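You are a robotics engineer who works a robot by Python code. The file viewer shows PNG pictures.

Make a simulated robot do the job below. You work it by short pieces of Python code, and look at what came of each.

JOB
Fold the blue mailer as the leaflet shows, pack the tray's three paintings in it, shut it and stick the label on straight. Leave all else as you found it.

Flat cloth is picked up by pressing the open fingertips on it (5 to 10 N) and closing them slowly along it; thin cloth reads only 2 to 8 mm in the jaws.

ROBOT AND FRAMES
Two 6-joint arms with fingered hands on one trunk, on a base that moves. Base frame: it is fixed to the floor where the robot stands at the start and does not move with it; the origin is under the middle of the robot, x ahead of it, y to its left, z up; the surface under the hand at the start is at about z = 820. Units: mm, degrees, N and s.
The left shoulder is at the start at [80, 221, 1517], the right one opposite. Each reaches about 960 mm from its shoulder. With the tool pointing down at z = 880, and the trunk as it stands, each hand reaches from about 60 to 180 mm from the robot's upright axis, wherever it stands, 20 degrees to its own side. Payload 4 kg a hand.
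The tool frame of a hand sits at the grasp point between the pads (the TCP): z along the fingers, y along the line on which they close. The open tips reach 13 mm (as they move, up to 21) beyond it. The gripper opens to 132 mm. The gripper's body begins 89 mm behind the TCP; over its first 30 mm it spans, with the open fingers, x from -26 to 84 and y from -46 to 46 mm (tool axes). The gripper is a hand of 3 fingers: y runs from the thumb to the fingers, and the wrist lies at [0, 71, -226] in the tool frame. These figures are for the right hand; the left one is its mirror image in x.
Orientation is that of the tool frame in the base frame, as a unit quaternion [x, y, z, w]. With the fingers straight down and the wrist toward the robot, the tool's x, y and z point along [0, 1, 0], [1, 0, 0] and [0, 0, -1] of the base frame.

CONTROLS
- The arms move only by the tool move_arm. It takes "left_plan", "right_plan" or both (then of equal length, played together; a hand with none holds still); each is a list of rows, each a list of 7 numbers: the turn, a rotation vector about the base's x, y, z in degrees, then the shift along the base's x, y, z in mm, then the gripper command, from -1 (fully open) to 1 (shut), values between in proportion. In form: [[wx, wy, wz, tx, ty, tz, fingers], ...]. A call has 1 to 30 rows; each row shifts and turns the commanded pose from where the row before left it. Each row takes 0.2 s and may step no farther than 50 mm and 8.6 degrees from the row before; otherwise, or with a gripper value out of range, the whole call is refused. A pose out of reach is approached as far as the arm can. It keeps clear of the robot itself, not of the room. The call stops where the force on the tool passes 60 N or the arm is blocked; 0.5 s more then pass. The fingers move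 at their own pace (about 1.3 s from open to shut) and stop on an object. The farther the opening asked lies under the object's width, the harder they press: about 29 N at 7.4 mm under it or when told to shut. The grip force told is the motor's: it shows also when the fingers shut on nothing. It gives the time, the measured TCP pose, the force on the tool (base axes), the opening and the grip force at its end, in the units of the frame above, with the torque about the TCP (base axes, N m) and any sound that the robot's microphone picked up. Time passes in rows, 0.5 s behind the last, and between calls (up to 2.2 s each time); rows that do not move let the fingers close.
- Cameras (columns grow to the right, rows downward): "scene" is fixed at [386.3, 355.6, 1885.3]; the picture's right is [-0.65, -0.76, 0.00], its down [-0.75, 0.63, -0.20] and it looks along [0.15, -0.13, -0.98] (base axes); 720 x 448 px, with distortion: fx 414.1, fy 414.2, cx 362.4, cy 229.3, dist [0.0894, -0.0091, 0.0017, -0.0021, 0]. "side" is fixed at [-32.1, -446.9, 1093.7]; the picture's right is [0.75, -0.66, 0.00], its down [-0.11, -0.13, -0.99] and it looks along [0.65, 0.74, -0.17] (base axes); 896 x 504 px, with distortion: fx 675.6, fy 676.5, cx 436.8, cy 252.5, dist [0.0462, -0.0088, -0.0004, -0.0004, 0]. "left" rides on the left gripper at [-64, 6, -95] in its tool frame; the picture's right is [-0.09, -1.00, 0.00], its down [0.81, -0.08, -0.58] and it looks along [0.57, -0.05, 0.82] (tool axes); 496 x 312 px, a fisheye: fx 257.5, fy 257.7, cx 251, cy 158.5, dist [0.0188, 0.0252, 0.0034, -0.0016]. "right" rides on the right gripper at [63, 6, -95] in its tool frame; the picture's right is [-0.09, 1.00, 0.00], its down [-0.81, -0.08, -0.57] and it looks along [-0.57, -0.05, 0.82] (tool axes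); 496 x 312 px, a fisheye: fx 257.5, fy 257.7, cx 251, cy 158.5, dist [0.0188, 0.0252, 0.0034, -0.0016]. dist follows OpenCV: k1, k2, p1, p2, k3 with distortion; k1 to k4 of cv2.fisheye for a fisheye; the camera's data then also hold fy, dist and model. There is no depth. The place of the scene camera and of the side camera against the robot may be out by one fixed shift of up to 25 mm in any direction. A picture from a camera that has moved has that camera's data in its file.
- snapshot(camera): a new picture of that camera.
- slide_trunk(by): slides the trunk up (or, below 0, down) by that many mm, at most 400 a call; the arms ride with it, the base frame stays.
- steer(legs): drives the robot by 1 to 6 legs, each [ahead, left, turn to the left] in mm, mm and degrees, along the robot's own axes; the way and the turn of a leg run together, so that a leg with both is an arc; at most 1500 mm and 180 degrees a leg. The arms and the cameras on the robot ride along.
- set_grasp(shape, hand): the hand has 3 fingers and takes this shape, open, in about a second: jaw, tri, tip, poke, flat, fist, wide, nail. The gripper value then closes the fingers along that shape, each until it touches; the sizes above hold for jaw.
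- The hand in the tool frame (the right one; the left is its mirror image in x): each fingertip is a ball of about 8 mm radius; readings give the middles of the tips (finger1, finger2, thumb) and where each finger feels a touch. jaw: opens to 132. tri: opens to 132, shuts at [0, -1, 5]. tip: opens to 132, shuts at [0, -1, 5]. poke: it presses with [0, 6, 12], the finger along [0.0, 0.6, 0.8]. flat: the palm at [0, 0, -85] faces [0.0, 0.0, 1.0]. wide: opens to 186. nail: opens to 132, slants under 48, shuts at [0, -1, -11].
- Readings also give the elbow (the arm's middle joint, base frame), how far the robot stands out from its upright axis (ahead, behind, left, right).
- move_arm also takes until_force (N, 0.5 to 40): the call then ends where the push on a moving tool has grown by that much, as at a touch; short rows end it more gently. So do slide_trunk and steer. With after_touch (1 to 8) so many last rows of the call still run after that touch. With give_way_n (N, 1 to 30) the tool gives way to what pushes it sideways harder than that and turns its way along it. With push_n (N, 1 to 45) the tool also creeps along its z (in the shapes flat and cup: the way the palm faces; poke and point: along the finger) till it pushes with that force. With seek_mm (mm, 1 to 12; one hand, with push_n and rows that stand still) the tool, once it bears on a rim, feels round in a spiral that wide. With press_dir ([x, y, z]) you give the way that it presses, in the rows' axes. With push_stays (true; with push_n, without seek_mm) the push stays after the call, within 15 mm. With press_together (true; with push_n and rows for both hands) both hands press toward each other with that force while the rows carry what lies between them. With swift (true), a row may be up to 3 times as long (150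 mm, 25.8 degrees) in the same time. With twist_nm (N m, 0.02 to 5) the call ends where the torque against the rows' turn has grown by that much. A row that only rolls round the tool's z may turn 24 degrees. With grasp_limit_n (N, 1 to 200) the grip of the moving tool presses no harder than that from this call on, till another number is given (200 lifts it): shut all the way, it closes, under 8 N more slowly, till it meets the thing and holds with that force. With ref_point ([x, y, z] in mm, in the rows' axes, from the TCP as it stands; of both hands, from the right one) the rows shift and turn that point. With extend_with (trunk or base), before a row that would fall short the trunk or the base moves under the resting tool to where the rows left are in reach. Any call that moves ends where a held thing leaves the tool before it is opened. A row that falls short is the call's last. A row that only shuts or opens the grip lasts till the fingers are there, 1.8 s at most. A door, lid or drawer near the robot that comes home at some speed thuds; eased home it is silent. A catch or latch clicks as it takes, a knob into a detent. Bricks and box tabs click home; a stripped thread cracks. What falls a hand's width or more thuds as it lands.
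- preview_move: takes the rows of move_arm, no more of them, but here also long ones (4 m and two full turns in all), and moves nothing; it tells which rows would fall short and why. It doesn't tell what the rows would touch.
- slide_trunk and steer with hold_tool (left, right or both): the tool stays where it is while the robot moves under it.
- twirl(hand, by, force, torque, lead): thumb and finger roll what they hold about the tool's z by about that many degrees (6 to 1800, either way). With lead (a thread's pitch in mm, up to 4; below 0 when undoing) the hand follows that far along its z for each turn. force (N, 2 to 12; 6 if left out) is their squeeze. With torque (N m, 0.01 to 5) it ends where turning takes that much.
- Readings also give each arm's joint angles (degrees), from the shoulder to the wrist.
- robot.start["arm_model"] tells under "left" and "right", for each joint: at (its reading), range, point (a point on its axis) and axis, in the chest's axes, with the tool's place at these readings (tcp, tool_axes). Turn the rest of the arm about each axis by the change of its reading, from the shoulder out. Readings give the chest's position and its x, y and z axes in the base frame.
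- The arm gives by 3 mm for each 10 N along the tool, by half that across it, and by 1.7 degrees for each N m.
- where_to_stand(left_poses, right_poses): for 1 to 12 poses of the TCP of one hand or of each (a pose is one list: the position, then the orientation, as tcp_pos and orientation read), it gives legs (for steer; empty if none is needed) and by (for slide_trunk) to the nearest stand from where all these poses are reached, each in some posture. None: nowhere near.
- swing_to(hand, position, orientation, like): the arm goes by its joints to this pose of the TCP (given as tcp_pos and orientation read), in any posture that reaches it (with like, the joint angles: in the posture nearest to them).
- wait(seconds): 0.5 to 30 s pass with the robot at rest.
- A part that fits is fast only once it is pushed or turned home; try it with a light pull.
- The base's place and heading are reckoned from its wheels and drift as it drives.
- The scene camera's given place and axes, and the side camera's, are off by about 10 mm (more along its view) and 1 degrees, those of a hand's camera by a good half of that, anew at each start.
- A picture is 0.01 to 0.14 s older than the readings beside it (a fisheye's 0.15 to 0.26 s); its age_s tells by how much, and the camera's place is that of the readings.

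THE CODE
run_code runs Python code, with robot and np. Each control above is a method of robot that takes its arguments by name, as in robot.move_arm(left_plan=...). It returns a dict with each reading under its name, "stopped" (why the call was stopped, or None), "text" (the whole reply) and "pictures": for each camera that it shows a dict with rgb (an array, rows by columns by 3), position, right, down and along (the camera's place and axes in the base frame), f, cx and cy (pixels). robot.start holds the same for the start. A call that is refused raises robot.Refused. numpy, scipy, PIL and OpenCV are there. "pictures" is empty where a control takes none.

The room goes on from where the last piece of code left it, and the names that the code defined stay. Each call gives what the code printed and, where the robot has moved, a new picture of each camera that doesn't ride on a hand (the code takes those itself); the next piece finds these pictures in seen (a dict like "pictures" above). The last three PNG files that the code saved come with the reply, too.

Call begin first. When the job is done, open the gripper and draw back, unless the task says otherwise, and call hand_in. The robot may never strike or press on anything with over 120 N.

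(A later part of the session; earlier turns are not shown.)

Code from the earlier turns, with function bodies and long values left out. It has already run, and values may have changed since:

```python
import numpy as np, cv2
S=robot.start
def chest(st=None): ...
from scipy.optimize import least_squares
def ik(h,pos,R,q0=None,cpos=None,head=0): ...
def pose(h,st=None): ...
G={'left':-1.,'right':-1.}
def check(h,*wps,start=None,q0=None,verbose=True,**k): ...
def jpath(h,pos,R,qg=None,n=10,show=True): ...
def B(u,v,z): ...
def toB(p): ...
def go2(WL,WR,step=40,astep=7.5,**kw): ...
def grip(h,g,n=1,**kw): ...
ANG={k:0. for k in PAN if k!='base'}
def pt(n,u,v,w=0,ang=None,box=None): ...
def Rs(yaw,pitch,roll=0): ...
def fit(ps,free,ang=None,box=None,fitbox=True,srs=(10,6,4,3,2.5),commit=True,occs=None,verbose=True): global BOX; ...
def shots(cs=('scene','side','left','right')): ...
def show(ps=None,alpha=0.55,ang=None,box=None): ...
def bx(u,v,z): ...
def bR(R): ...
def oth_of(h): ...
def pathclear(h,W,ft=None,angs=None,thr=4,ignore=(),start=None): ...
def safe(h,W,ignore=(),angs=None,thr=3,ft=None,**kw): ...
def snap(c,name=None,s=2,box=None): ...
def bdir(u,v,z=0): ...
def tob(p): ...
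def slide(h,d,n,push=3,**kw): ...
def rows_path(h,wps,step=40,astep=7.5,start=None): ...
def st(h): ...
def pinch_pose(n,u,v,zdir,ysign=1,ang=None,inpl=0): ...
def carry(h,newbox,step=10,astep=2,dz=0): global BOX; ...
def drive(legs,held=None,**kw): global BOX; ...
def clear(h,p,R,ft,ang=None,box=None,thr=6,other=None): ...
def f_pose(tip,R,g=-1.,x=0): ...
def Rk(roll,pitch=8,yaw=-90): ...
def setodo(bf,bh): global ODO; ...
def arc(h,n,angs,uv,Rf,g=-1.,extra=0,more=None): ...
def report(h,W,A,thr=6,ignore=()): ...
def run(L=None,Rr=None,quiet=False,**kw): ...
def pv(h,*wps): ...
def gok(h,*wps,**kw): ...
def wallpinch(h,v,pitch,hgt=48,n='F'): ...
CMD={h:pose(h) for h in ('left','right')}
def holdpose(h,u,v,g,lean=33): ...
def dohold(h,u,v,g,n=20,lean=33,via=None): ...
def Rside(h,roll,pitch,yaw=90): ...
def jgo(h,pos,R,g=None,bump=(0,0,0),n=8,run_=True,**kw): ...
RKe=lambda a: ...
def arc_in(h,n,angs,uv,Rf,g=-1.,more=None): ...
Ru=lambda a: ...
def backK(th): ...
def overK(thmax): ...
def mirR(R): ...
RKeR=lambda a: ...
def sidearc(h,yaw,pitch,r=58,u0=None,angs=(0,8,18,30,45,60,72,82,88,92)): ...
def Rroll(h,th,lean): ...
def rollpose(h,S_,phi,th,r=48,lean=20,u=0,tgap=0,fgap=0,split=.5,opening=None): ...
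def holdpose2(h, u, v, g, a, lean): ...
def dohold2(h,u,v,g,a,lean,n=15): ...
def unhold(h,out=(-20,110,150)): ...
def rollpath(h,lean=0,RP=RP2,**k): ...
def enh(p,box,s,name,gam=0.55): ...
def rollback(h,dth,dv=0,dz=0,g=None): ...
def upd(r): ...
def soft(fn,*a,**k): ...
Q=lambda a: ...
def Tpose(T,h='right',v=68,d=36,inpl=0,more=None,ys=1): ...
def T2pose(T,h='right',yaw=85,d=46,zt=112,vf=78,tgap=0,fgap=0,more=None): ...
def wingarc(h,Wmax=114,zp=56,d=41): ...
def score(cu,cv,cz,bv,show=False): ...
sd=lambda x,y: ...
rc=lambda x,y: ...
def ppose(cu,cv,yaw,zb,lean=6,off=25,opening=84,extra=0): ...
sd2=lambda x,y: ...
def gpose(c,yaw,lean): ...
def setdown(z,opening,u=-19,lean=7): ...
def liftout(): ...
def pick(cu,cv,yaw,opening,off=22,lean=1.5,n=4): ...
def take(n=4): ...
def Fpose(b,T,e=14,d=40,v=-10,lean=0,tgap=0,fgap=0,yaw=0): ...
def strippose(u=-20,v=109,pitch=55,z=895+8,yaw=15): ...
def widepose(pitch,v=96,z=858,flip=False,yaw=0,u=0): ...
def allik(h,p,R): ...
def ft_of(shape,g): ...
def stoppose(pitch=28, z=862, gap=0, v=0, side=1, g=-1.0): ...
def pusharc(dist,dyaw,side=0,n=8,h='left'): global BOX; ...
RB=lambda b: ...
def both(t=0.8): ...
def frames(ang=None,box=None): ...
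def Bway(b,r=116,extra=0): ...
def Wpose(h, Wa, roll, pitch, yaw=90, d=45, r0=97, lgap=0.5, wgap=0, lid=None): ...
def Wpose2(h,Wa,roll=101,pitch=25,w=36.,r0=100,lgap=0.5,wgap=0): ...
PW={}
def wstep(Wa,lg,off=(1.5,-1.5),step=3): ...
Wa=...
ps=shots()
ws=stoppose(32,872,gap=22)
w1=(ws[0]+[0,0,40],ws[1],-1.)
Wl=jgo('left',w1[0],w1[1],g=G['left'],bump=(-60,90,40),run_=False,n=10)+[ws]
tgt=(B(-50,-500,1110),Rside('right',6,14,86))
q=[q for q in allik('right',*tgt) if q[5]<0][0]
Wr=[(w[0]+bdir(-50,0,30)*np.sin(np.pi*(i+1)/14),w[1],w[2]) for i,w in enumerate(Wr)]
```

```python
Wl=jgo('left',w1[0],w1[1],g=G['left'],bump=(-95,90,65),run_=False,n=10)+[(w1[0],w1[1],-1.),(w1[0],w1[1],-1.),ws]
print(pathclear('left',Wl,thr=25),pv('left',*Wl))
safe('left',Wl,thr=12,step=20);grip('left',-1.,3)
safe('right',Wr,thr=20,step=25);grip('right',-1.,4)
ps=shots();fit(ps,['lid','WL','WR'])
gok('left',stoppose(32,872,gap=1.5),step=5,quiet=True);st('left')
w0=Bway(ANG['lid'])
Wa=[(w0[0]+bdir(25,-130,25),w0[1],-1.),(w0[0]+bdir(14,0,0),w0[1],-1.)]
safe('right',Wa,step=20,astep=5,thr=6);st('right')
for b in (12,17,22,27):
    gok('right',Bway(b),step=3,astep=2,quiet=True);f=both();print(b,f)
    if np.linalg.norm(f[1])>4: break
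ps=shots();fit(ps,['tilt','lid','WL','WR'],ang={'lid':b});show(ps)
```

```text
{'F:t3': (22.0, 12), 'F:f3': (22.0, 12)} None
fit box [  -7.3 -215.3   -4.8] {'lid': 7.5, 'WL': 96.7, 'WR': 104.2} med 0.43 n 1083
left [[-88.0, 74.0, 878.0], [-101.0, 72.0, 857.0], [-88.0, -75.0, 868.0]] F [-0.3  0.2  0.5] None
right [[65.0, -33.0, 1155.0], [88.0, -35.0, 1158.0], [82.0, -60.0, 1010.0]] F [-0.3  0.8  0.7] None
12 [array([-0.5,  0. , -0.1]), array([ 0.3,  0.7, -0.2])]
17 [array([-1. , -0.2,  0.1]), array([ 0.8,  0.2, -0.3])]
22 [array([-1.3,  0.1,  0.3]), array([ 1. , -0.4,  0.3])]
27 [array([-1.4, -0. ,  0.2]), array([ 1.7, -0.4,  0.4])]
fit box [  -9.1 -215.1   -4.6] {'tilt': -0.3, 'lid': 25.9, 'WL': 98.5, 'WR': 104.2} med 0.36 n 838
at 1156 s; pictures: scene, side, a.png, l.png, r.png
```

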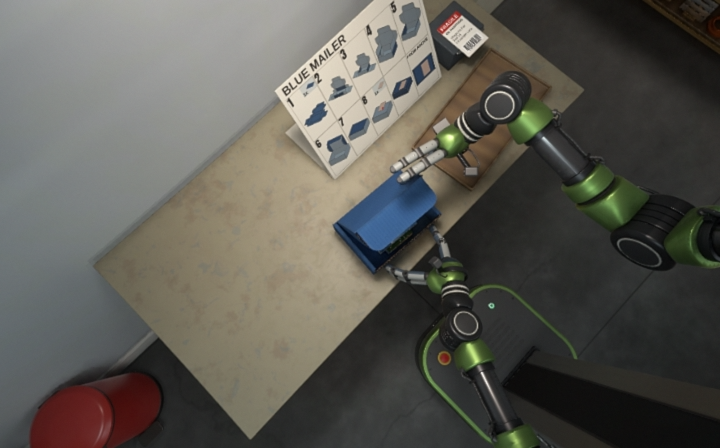

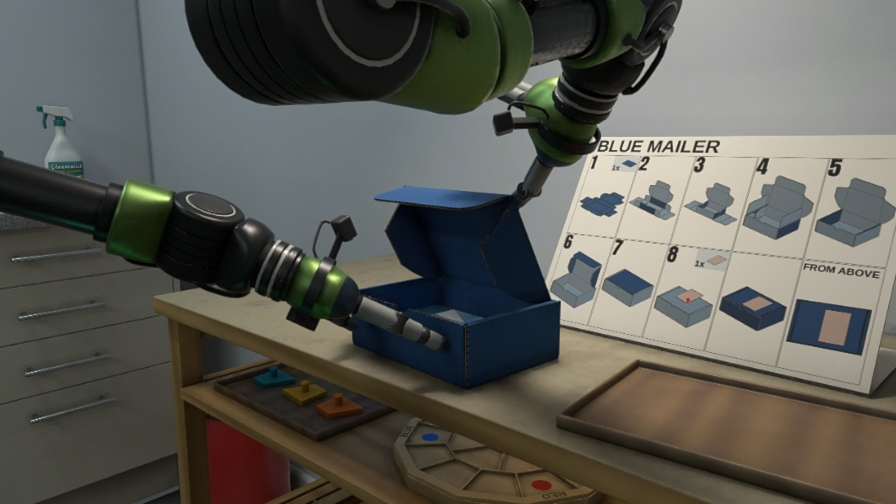

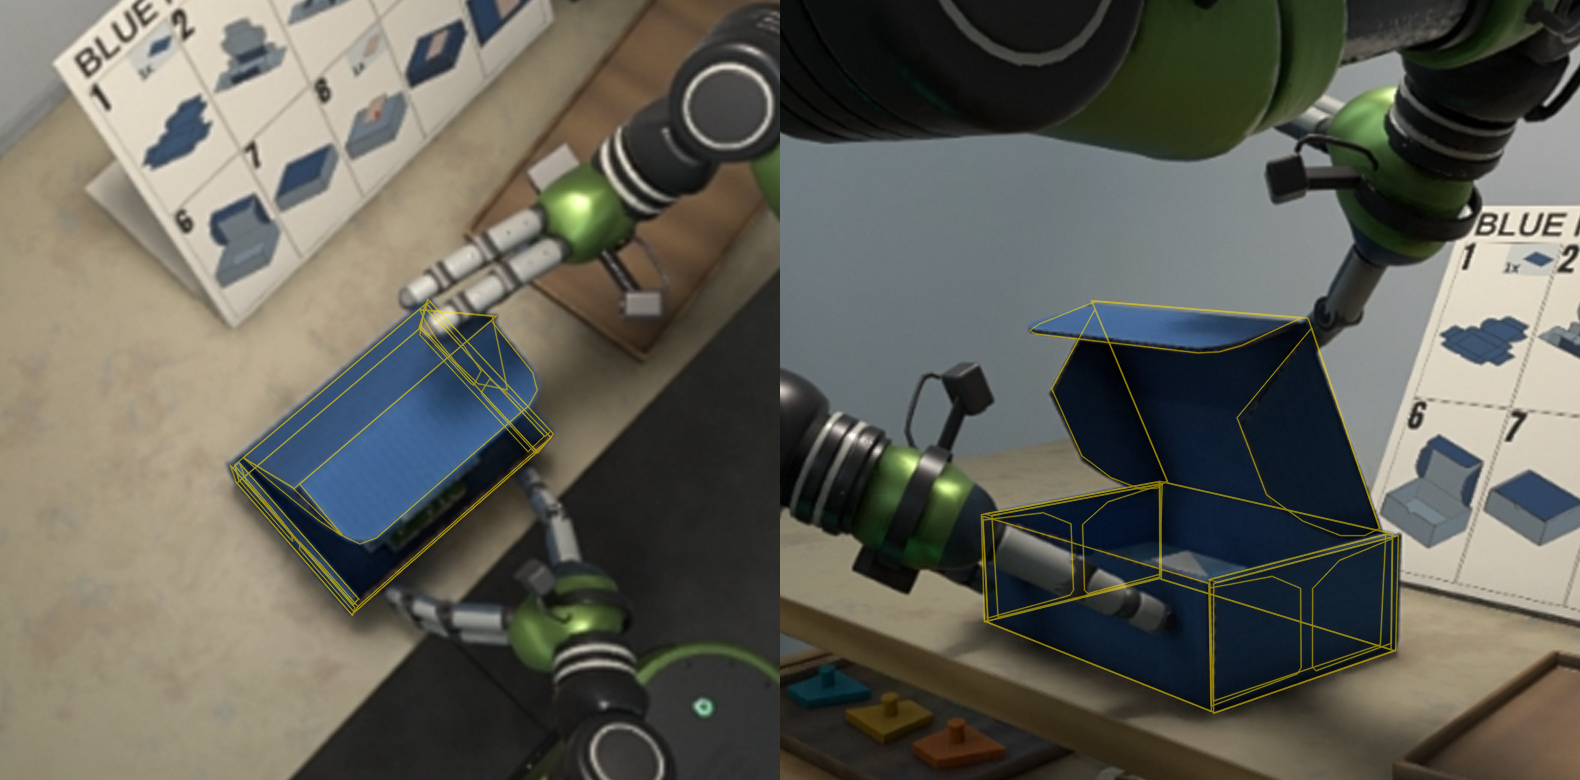

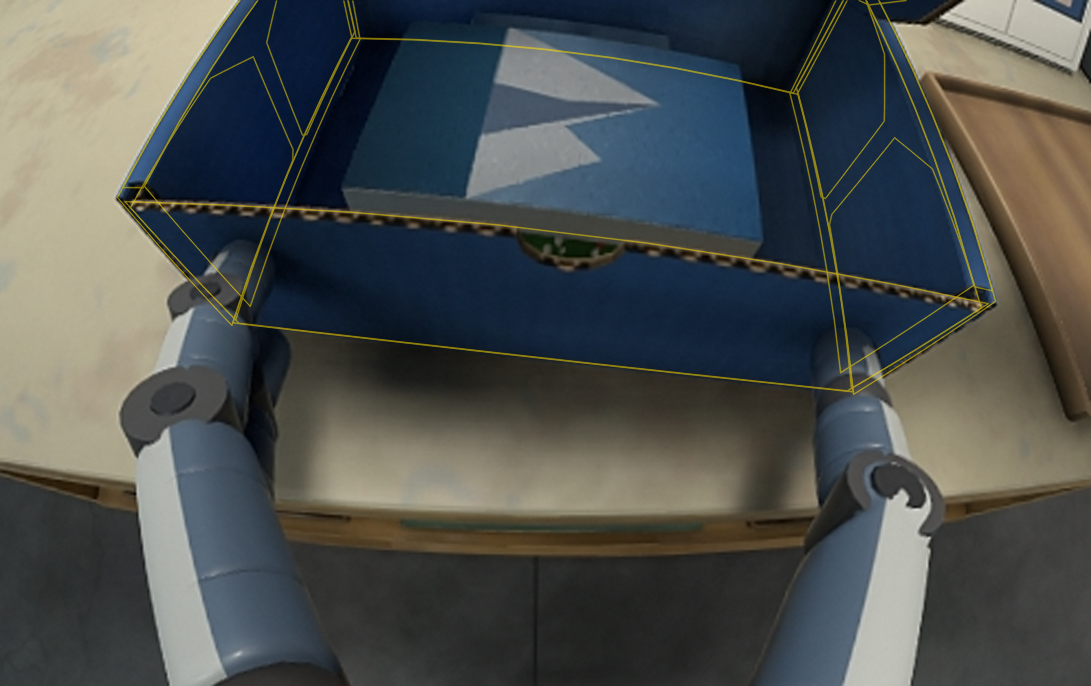

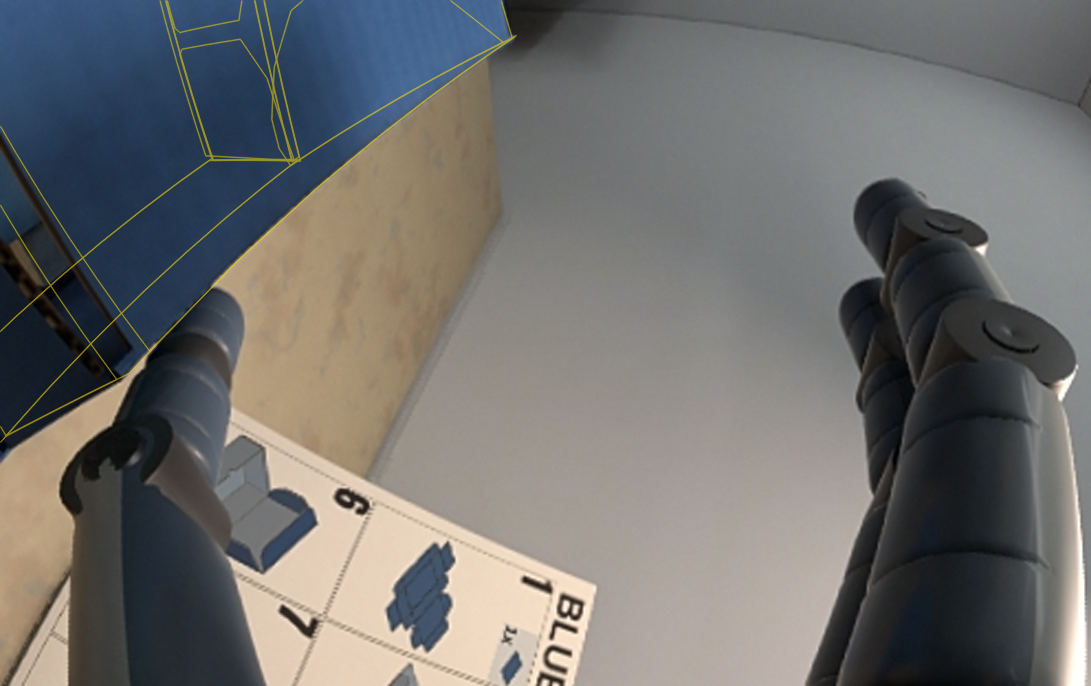

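```python
ANG['tilt']=0
for b in (33,40,47,53,58):
    w=Bway(b);c=clear('left',*pose('left'),ft_of('jaw',-1),{'lid':b},thr=12);c={k:v for k,v in c.items() if k[0] in 'TlW'}
    gok('right',w,step=3,astep=2,quiet=True);f=both();print(b,f,c)
    if np.linalg.norm(f[1])>4: break
ps=shots();fit(ps,['tilt','lid','T'],ang={'lid':b-1});show(ps);st('right')
```

```text
33 [array([-2.1,  0.4, -0. ]), array([ 1.9, -0.5,  0.5])] {}
40 [array([-0.9,  0. , -0. ]), array([0.8, 0.9, 1. ])] {}
47 [array([-0.6, -0.1, -0.3]), array([ 0.8, -0.2,  1.3])] {}
53 [array([-0.8,  0.1, -0.4]), array([ 1.3, -0.3,  0.6])] {}
58 [array([-0.8, -0.6, -0.2]), array([ 0.6, -0.1,  1.6])] {}
fit box [  -8.1 -215.2   -5. ] {'tilt': 0.7, 'lid': 58.9, 'T': 73.2} med 0.28 n 642
right [[-47.0, 1.0, 1097.0], [-24.0, -4.0, 1102.0], [-20.0, -61.0, 964.0]] F [ 0.2 -0.1  1.6] [None, None, [4.7, -83.8, 9.8]]
at 1167 s; pictures: scene, side, a.png, l.png, r.png
```

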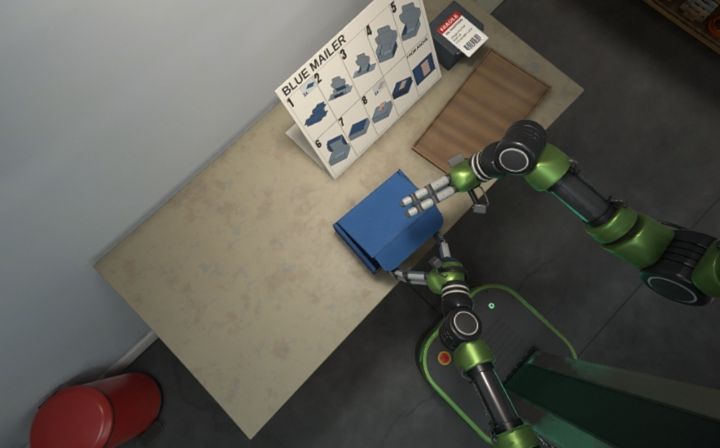

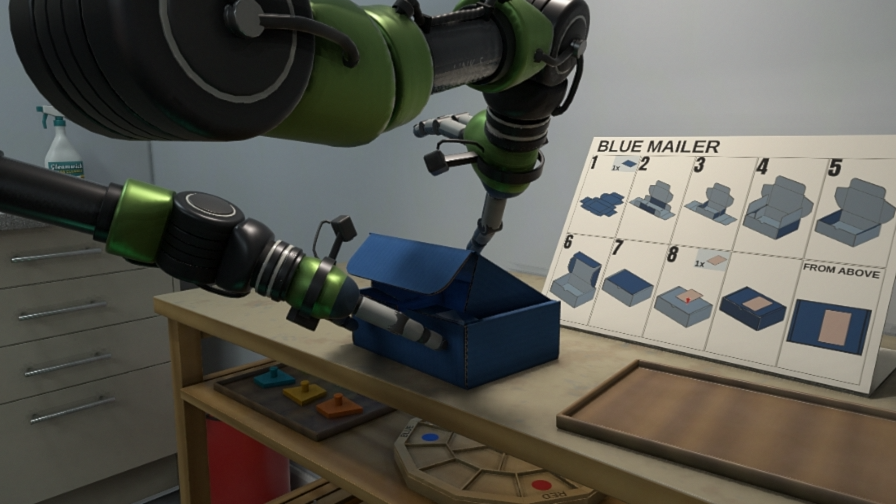

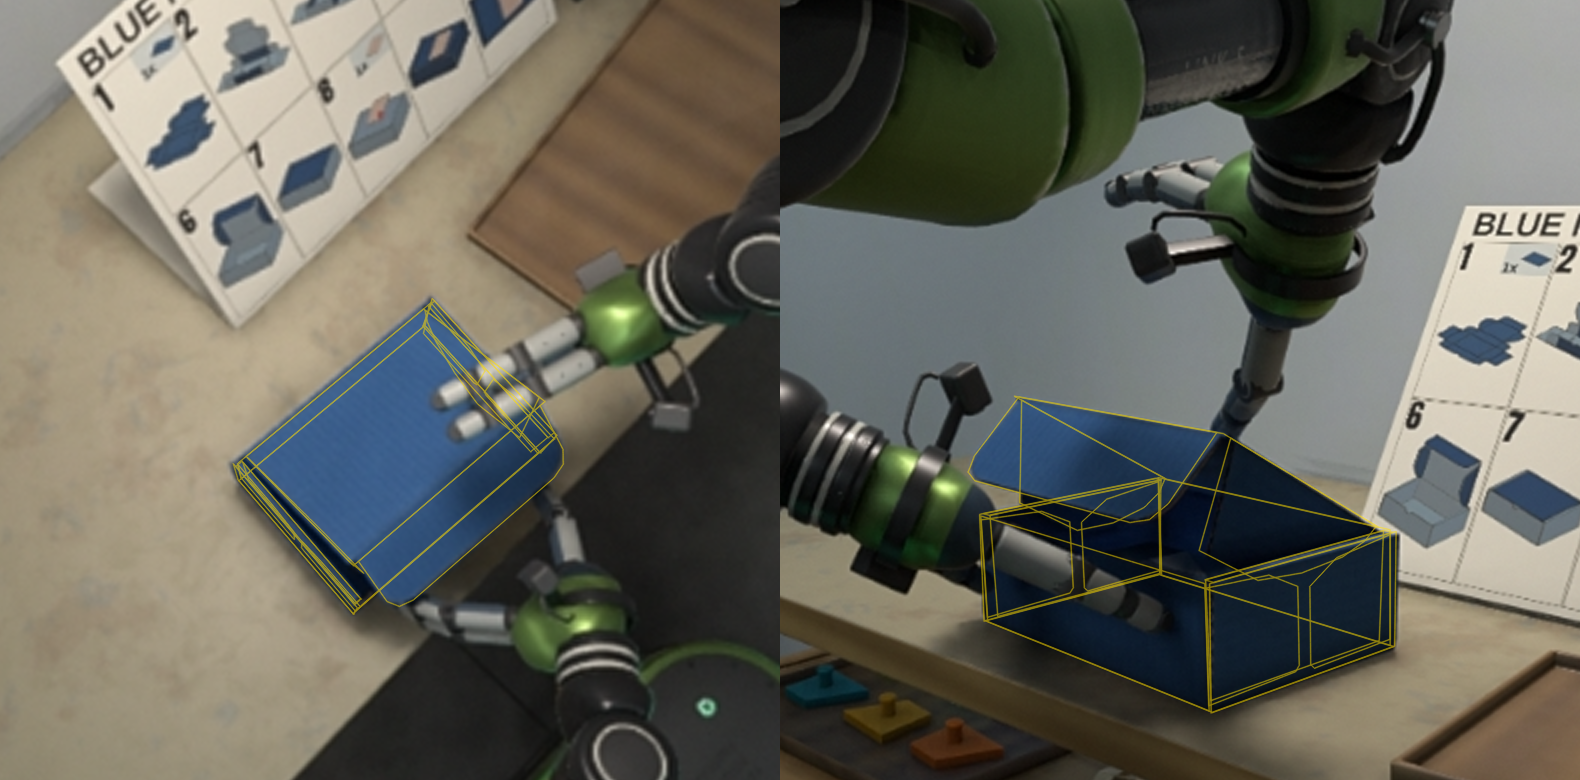

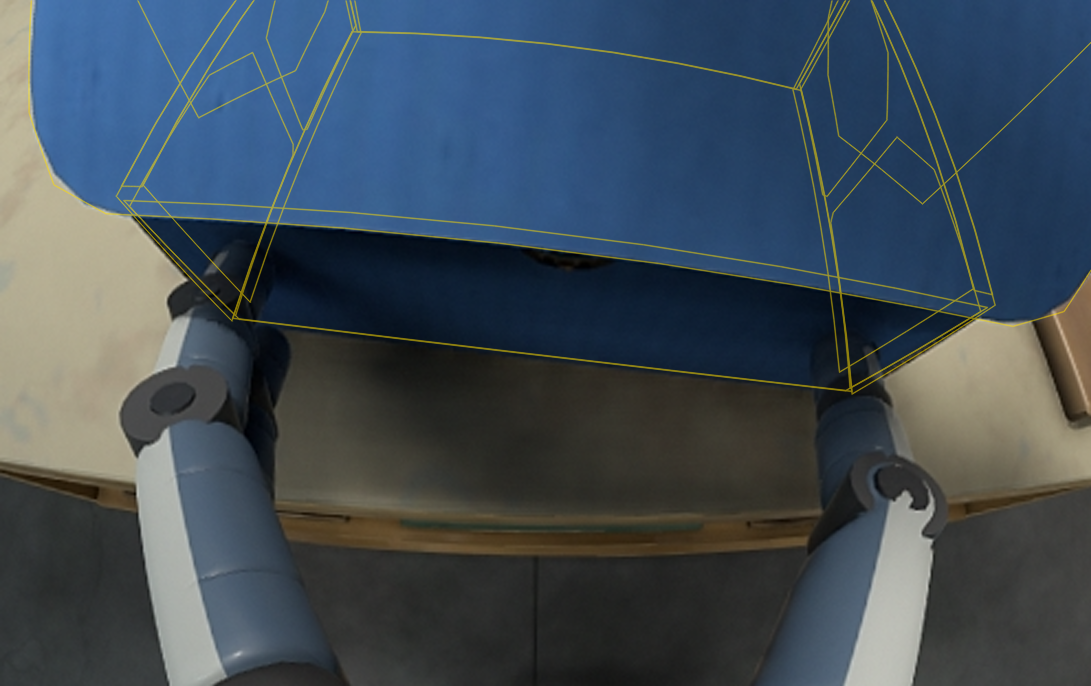

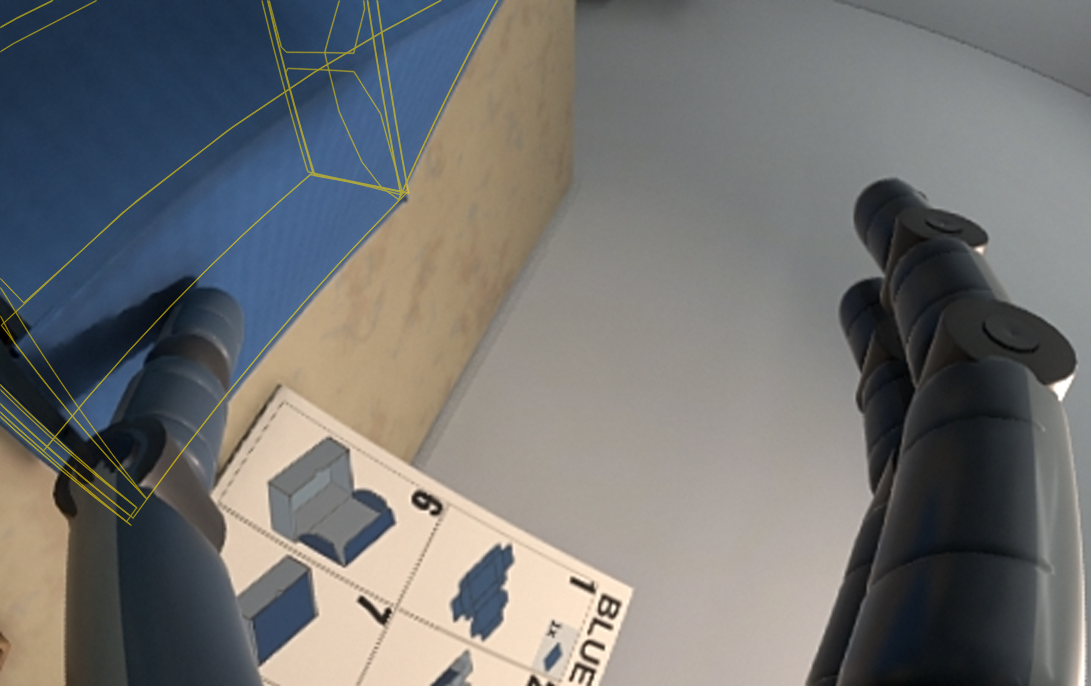

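```python
ANG['tilt']=0;ANG['lid']=59.3;ANG['T']=74
for b,T,e,d in ((59,74,3,50),(59,74,6,46),(59,85,6,46),(59,95,8,46),(60,103,10,45),(61,110,12,45),(65,110,12,44),(69,108,13,42),(72,106,14,40)):
    w,an,x=Fpose(b,T,e,d,v=0)
    q,err=ik('left',w[0],w[1],[-26,-4,0,107,-4,-94,25])
    tip=tob(pt('T',363.5,0,0,an))
    print(b,T,e,d,x,np.round(q),round(err,1),'tip',tip[[0,2]].round(),clear('left',w[0],w[1],ft_of('jaw',w[2]),an,thr=5,other=oth_of('left')))
print(toB(chest()[0]))
```

```text
59 74 3 50 [-74.   0. 962.  43.  54.] [ -26.    3.    0.  101.    2. -108.   22.] 0.0 tip [-101.  924.] {'lid:f3': -0.0, 'T:f3': 0.0, 'T:t3': 0.0, 'OTHER:cam': -5.0}
59 74 6 46 [-71.   0. 963.  41.  57.] [ -25.    6.    0.   99.    3. -112.   21.] 0.0 tip [-101.  924.] {'lid:f3': -0.0, 'T:f3': 2.0, 'T:t3': 0.0, 'OTHER:cam': -7.0}
59 85 6 46 [-69.  -0. 959.  40.  48.] [ -27.    1.    0.  102.   -0. -101.   22.] 0.0 tip [-92. 916.] {'lid:f3': 0.0, 'T:f3': 2.0, 'T:t3': 0.0, 'OTHER:cam': -1.0}
59 95 8 46 [-65.   0. 956.  40.  42.] [-28.  -2.   0. 103.  -3. -93.  23.] 0.0 tip [-82. 911.] {'lid:f3': -0.0, 'T:f3': 3.0, 'T:t3': -0.0}
60 103 10 45 [-63.  -0. 951.  39.  37.] [-29.  -4.   0. 102.  -5. -86.  24.] 0.0 tip [-74. 905.] {'lid:f3': -0.0, 'T:f3': 4.0, 'T:t3': -0.0}
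61 110 12 45 [-60.  -0. 947.  38.  32.] [-30.  -6.   0. 102.  -7. -79.  25.] 0.0 tip [-66. 901.] {'lid:f3': 0.0, 'T:t3': 0.0}
65 110 12 44 [-64.   0. 938.  37.  29.] [-31.  -8.   0. 100.  -9. -73.  27.] 0.0 tip [-66. 891.] {'lid:f3': -0.0, 'T:t3': 0.0}
69 108 13 42 [-67.   0. 930.  35.  28.] [-31.  -8.   0.  99. -10. -71.  28.] 0.0 tip [-68. 881.] {'F:t3': 2.0, 'lid:f3': 0.0, 'T:t3': -0.0}
72 106 14 40 [-68.  -0. 923.  34.  29.] [-31.  -8.   0.  98.  -9. -71.  28.] 0.0 tip [-69. 874.] {'F:t3': -4.0, 'lid:f3': -0.0, 'T:t3': 0.0}
[-596.3 -244.2 1514. ]
at 1167 s; pictures: none, as the robot has not moved
```

```python
def Fpose2(b,T,w=40.,e=8,v=2,tgap=0,fgap=0,yaw=0):
    an={'lid':b,'T':T};Fr=frames(an);Rt,tt=Fr['T'];Rl,tl=Fr['lid']
    def ev(x):
        R=bR(Rs(yaw,x[3]));p=bx(*x[:3])
        F=[(p+R@np.array([xx,w/2+8,4.5])-tl)@Rl for xx in (-12,12)];f=max(F,key=lambda q:q[2])
        Th=(p+R@np.array([0,-w/2-9,3.5])-tt)@Rt
        return [298.4-f[0]-e,Th[1]-v,-f[2]-9.5-fgap,-Th[2]-9.5-tgap],(p,R,1-w/66),Th[0]-298.4
    x=least_squares(lambda x:ev(x)[0],[-60,v,950,45]).x
    return ev(x)[1],an,np.round(x),round(ev(x)[2])
def Bway2(b,r=116,extra=0,R=None):
    W,A=arc('right','lid',[b],(149+r,-62),Rside('right',2,24,84) if R is None else R,more={'tilt':0},extra=extra);return W[0]
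wr=Bway2(58);print(pv('right',wr),clear('right',wr[0],wr[1],ft_of('jaw',-1),{'lid':58},thr=5))
gok('right',wr,step=3,astep=2,quiet=True);print(both());st('right')
for b,T,e in ((59,74,6),(59,85,7),(59,95,9),(60,103,11),(61,110,13),(65,110,13),(69,109,14),(71,108,15)):
    w,an,x,d=Fpose2(b,T,41,e)
    q,err=ik('left',w[0],w[1],[-26,-4,0,107,-4,-94,25])
    print(b,T,e,d,x,np.round(q),round(err,1),clear('left',w[0],w[1],ft_of('jaw',w[2]),an,thr=5,other=oth_of('left')))
w=Fpose2(59,74,41,6)[0];wpre=(w[0]-w[1][:,2]*14+[0,0,3],w[1],w[2]);wpre2=(w[0]+bdir(-55,0,25),w[1],w[2])
p,R=CMD['left'];W0=[(p+bdir(-40,0,0),R,-1.),(p+bdir(-62,10,15),R,w[2])]
print(pathclear('left',W0,thr=15),pv('left',*W0));check('left',*W0)
```

```text
None {'lid:t3': 0.0}
[array([-0.8, -0.5,  0. ]), array([0.5, 0. , 0.9])]
right [[-30.0, 1.0, 1098.0], [-6.0, -1.0, 1100.0], [-20.0, -61.0, 963.0]] F [ 2.  -0.5  0. ] [None, None, [5.6, -84.1, 9.7]]
59 74 6 46 [-71.   2. 963.  58.] [ -25.    6.    0.   99.    3. -112.   21.] 0.0 {'lid:f3': 0.0, 'T:f3': 2.0, 'T:t3': 0.0}
59 85 7 46 [-68.   2. 959.  50.] [ -26.    1.    0.  102.    0. -103.   21.] 0.0 {'lid:f3': 0.0, 'T:f3': 3.0, 'T:t3': 0.0}
59 95 9 46 [-65.   2. 956.  43.] [-27.  -2.   0. 103.  -2. -95.  22.] 0.0 {'lid:f3': 1.0, 'T:f3': 4.0, 'T:t3': 1.0}
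60 103 11 47 [-63.   2. 951.  38.] [-28.  -4.   0. 102.  -5. -87.  23.] 0.0 {'lid:f3': 0.0, 'T:t3': 0.0}
61 110 13 48 [-60.   2. 946.  33.] [-29.  -6.   0. 101.  -7. -79.  25.] 0.0 {'lid:f3': 1.0, 'T:t3': 1.0}
65 110 13 48 [-64.   2. 936.  29.] [-31.  -8.   0. 100.  -9. -72.  27.] 0.0 {'lid:f3': 0.0, 'T:t3': 0.0}
69 109 14 48 [-66.   2. 927.  26.] [-31.  -9.   0.  98. -11. -68.  29.] 0.0 {'F:t3': -3.0, 'lid:f3': 1.0, 'T:t3': 0.0}
71 108 15 47 [-67.   2. 922.  26.] [-31.  -9.   0.  97. -11. -67.  29.] 0.0 {'F:t3': -8.0, 'lid:f3': 1.0, 'T:t3': 1.0}
{'F:f3': (12.0, 0), 'F:t3': (12.0, 0)} None
left maxerr 0.0 at 1/2 min [-28. -25.  90.  70. -18.  32.] max [-28. -21.  96.  73. -17.  36.] end [-28. -25.  96.  70. -18.  36.] jump 6.0
at 1170 s; pictures: scene, side
```

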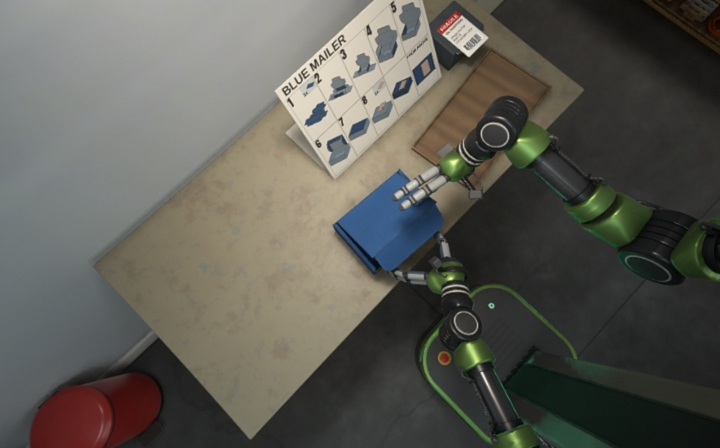

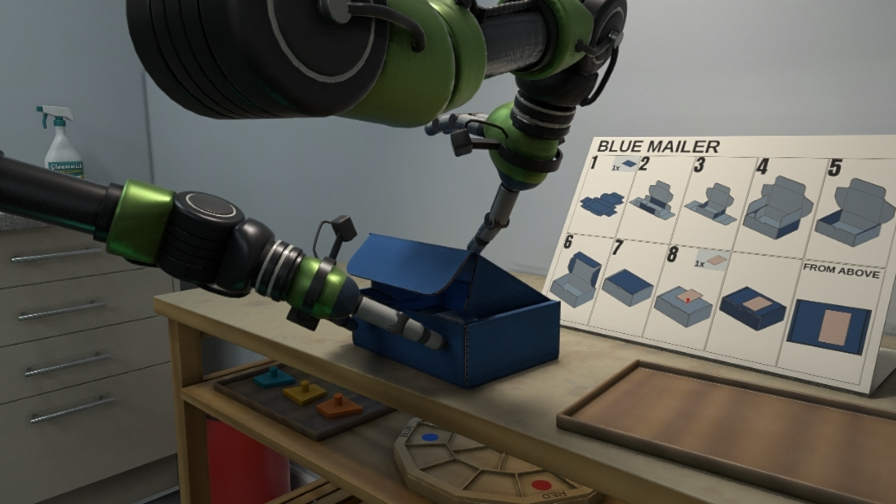

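```python
WW=37.
w=Fpose2(59,74,WW,5)[0];wpre=(w[0]-w[1][:,2]*12+bdir(0,0,2),w[1],w[2])
R2=bR(Rs(0,48));wpre2=(w[0]+bdir(-60,0,15),R2,w[2])
W0=[(p+bdir(-40,0,0),R,-1.),(p+bdir(-62,10,15),R,w[2])]
safe('left',W0,step=6,thr=0);print(both());st('right')
Wl=jgo('left',wpre2[0],wpre2[1],g=w[2],bump=(-25,0,0),run_=False,n=8)+[wpre]
print([tob(x[0]).round(0).tolist() for x in Wl]);print(pathclear('left',Wl,thr=15),pv('left',*Wl));check('left',*Wl)
ps=shots();fit(ps,['lid','T'])
```

```text
[array([ 0.1, -0.2, -0.1]), array([ 0.7, -0. ,  0.7])]
right [[-30.0, 1.0, 1098.0], [-6.0, -1.0, 1100.0], [-20.0, -61.0, 963.0]] F [0.1 0.7 0.3] [None, None, [5.1, -83.7, 10.2]]
[[-153.0, -34.0, 905.0], [-158.0, -66.0, 922.0], [-163.0, -84.0, 931.0], [-165.0, -89.0, 937.0], [-162.0, -81.0, 942.0], [-153.0, -62.0, 949.0], [-142.0, -33.0, 961.0], [-130.0, 2.0, 980.0], [-77.0, 2.0, 977.0]]
{'lid:f3': (10.0, 8), 'T:f3': (10.0, 8), 'T:t3': (14.0, 8), 'OTHER:cam': (9.0, 8)} None
left maxerr 0.0 at 4/18 min [ -32.  -24.   97.   -1. -114.   21.] max [-25.   5. 114.  66. -22.  34.] end [ -25.    5.  102.    3. -114.   21.] jump 7.0
fit box [  -9.2 -215.4   -5.1] {'lid': 58.9, 'T': 73.1} med 0.32 n 730
at 1174 s; pictures: scene, side
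```

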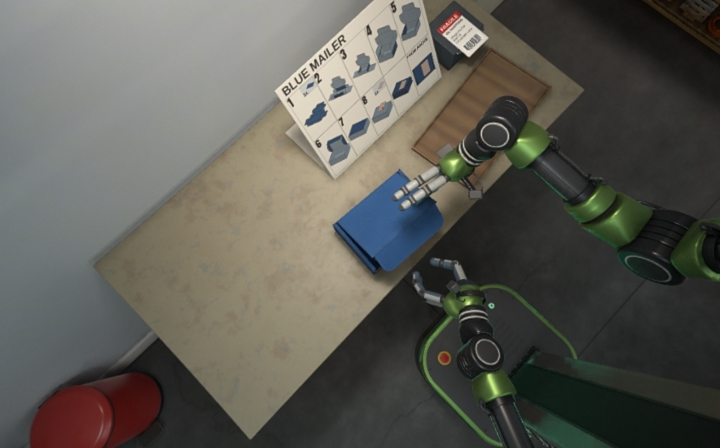

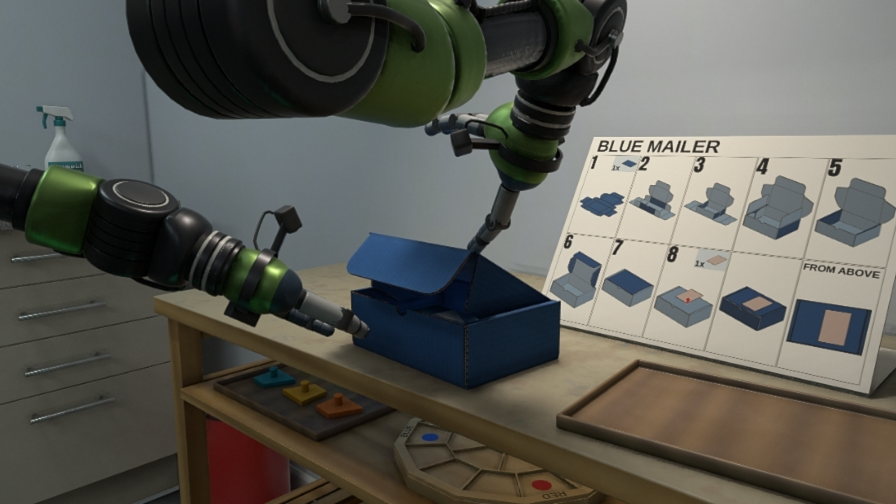

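```python
ANG['lid']=59;ANG['T']=74
w=Fpose2(59,78,WW,5,fgap=2)[0];print(Fpose2(59,78,WW,5,fgap=2)[2:]);wpre=(w[0]+bdir(-9,0,7),w[1],w[2])
Wl=jgo('left',wpre2[0],wpre2[1],g=G['left'],bump=(-15,50,0),run_=False,n=8)+[(wpre[0],wpre[1],G['left'])]
print(pathclear('left',Wl,thr=15),pv('left',*Wl));check('left',*Wl)
safe('left',Wl,step=12,astep=5,thr=3);st('left');st('right')
ps=shots();fit(ps,['lid','T'],commit=False);show(ps)
```

```text
(array([-69.,   2., 965.,  54.]), 40)
{'lid:f3': (5.0, 8), 'T:f3': (5.0, 8), 'T:t3': (9.0, 8)} None
left maxerr 0.0 at 4/18 min [ -31.  -24.   97.   -1. -110.   20.] max [-20.   3. 114.  68. -25.  31.] end [ -26.    3.  103.    2. -110.   21.] jump 7.0
left [[-55.0, -9.0, 983.0], [-54.0, 15.0, 984.0], [-100.0, 3.0, 953.0]] F [ 0.4  1.4 -0.2] None
right [[-28.0, 1.0, 1098.0], [-5.0, -1.0, 1099.0], [-19.0, -61.0, 963.0]] F [0.3 0.9 0.8] [None, None, [5.2, -84.1, 10.7]]
fit box [  -7.6 -214.7   -4.8] {'lid': 59.6, 'T': 69.1} med 0.30 n 640
at 1180 s; pictures: scene, side, a.png, l.png, r.png
```

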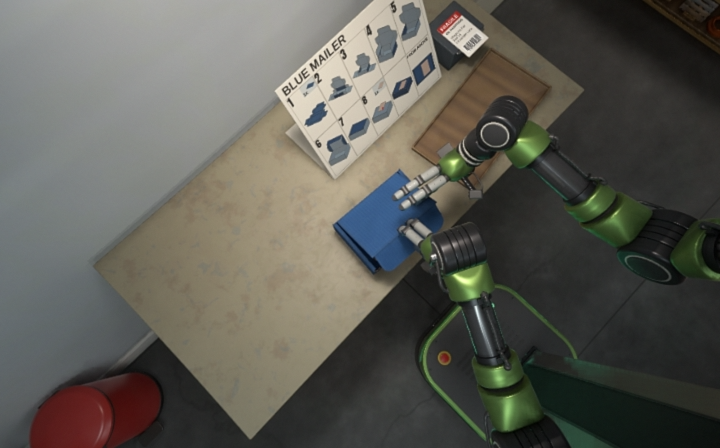

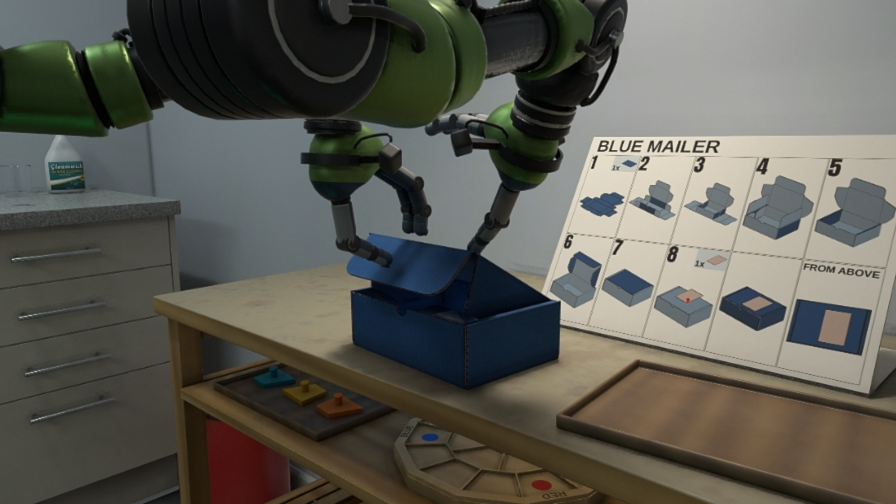

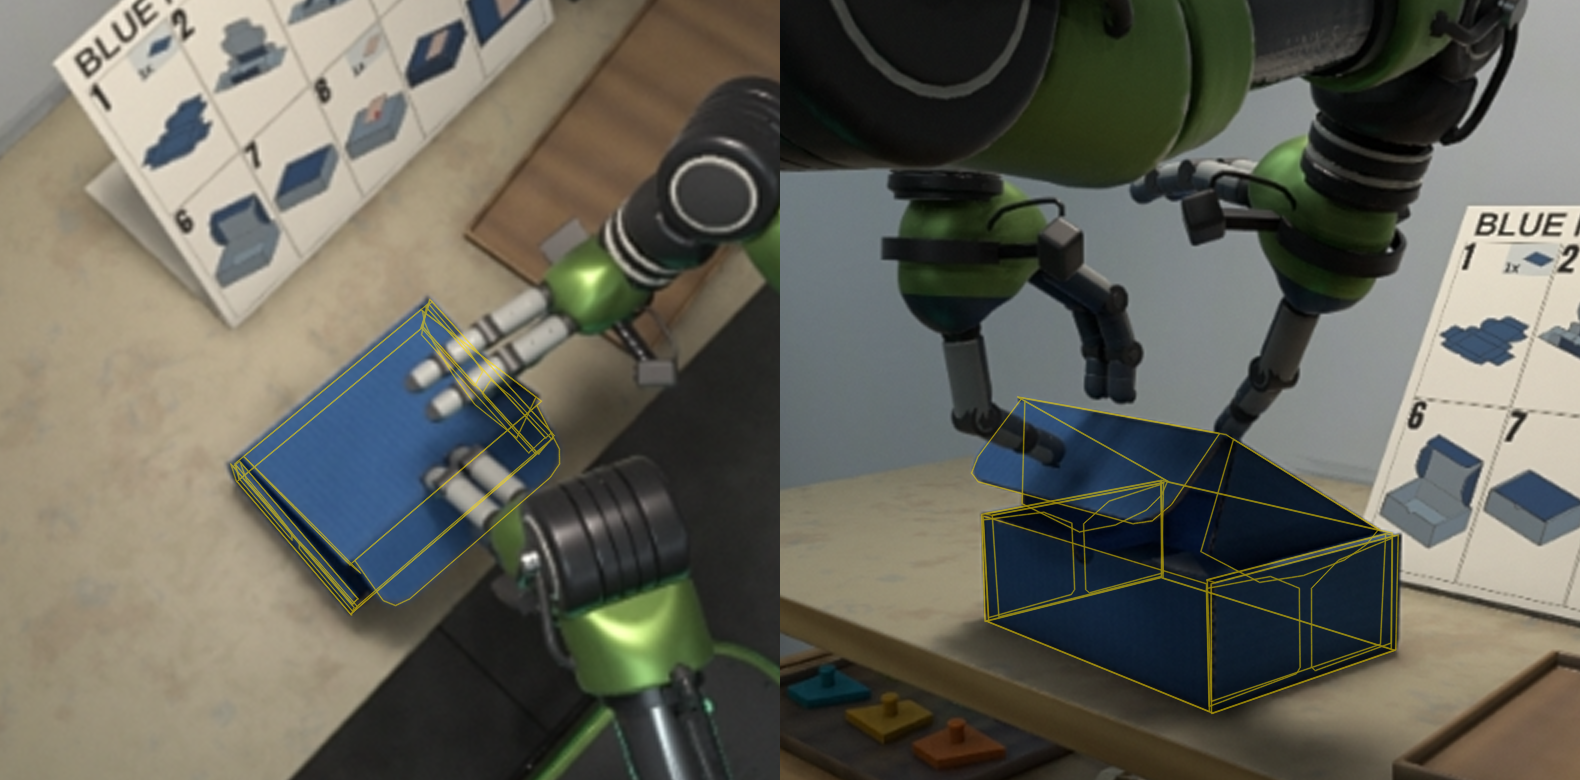

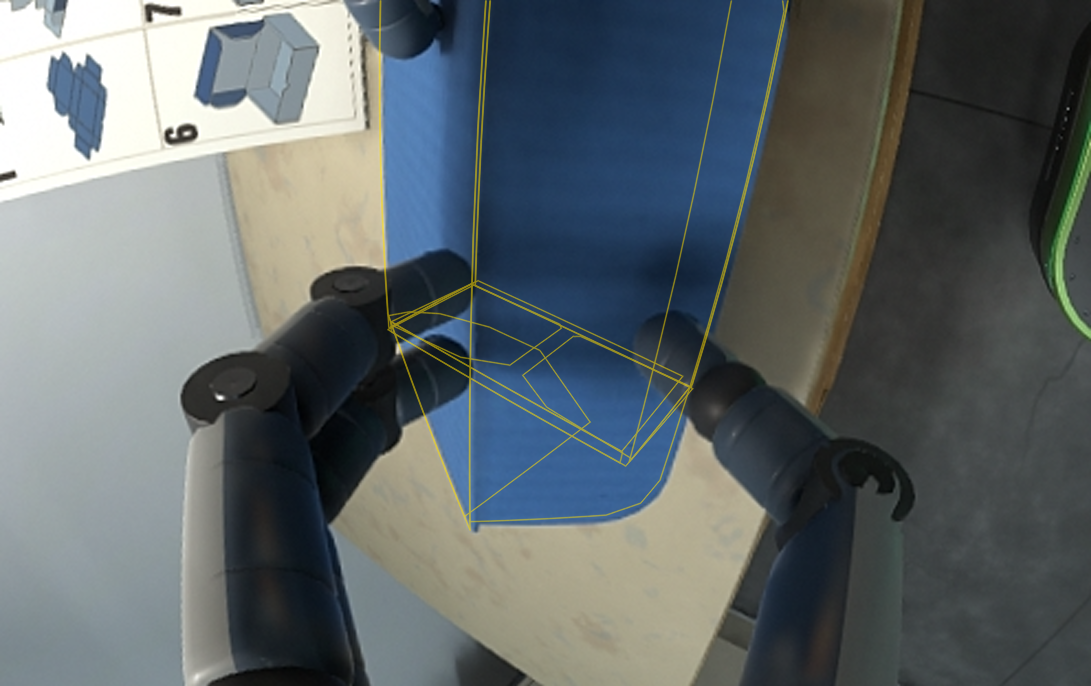

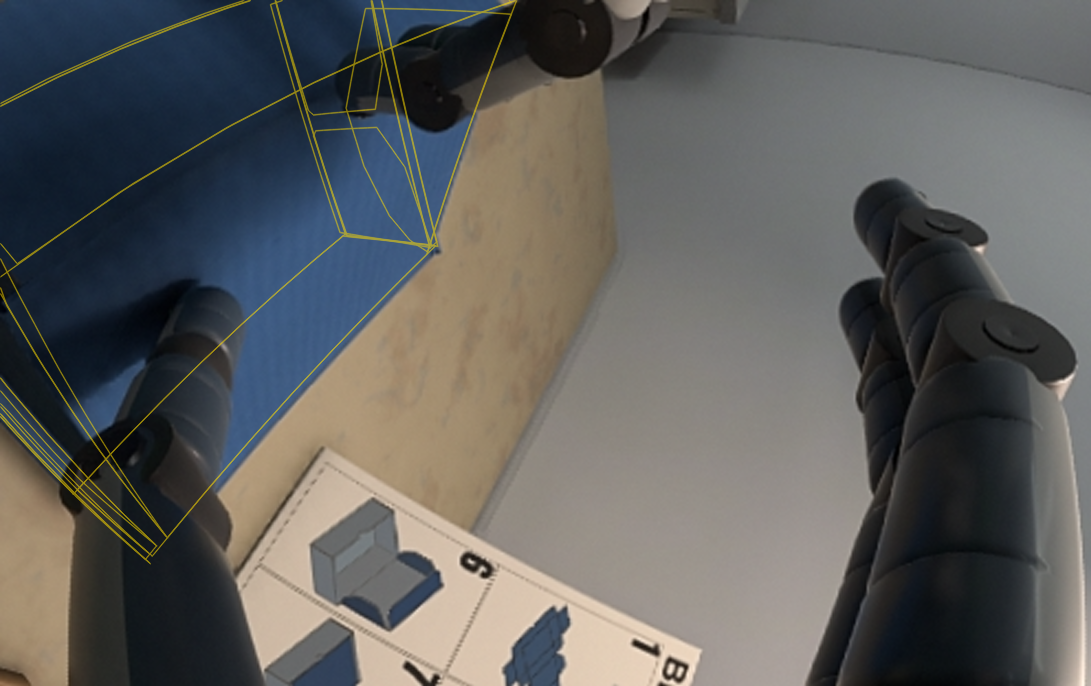

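```python
def fstep(b,T,e,w=None,fgap=0,tgap=0,step=2.5):
    w=WW if w is None else w
    x,an,xx,d=Fpose2(b,T,w,e,fgap=fgap,tgap=tgap)
    g=G['left'] if abs(G['left']-x[2])<0.02 else x[2]
    soft(gok,'left',(x[0],x[1],g),step=step,astep=2,quiet=True);f=both()
    print((b,T,e,d),f,[t is not None for h in ('left','right') for t in (S.get(h+'_touch') or [None]*3)],S['left_grip_width'],S['left_grasp_force']);return f
BOX=np.array([-8.4,-215.0,-4.9])
fstep(59.3,79,8,fgap=2.5)
fstep(59.5,86,9,fgap=0)
f=fstep(59.8,94,9.5)
if np.linalg.norm(f[0])<7: fstep(60,101,10)
ps=shots();fit(ps,['lid','T'],ang={'T':99,'lid':60});show(ps);st('left')
```

```text
(59.3, 79, 8, 39) [array([-1.1,  0.2,  0.6]), array([0.1, 0.3, 0.7])] [False, False, True, False, False, True] 37.3 0.1
(59.5, 86, 9, 41) [array([-0.8, -0. ,  0.7]), array([-0., -0., -0.])] [False, False, True, False, False, False] 37.2 0.2
(59.8, 94, 9.5, 41) [array([-0.7, -0. ,  0.7]), array([ 0.3, -0.3,  0.1])] [False, False, True, False, False, False] 37.5 0.1
(60, 101, 10, 42) [array([-1. , -0. ,  0.5]), array([-0.1,  0.1,  0.2])] [False, False, True, False, False, False] 36.8 0.2
fit box [   4.1 -215.4   -4.5] {'lid': 61.8, 'T': 87.4} med 0.29 n 687
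left [[-54.0, -10.0, 971.0], [-53.0, 14.0, 971.0], [-89.0, 2.0, 930.0]] F [-1.5 -0.1  1. ] [None, None, [1.6, -29.8, 14.8]]
at 1189 s; pictures: scene, side, a.png, l.png, r.png
```

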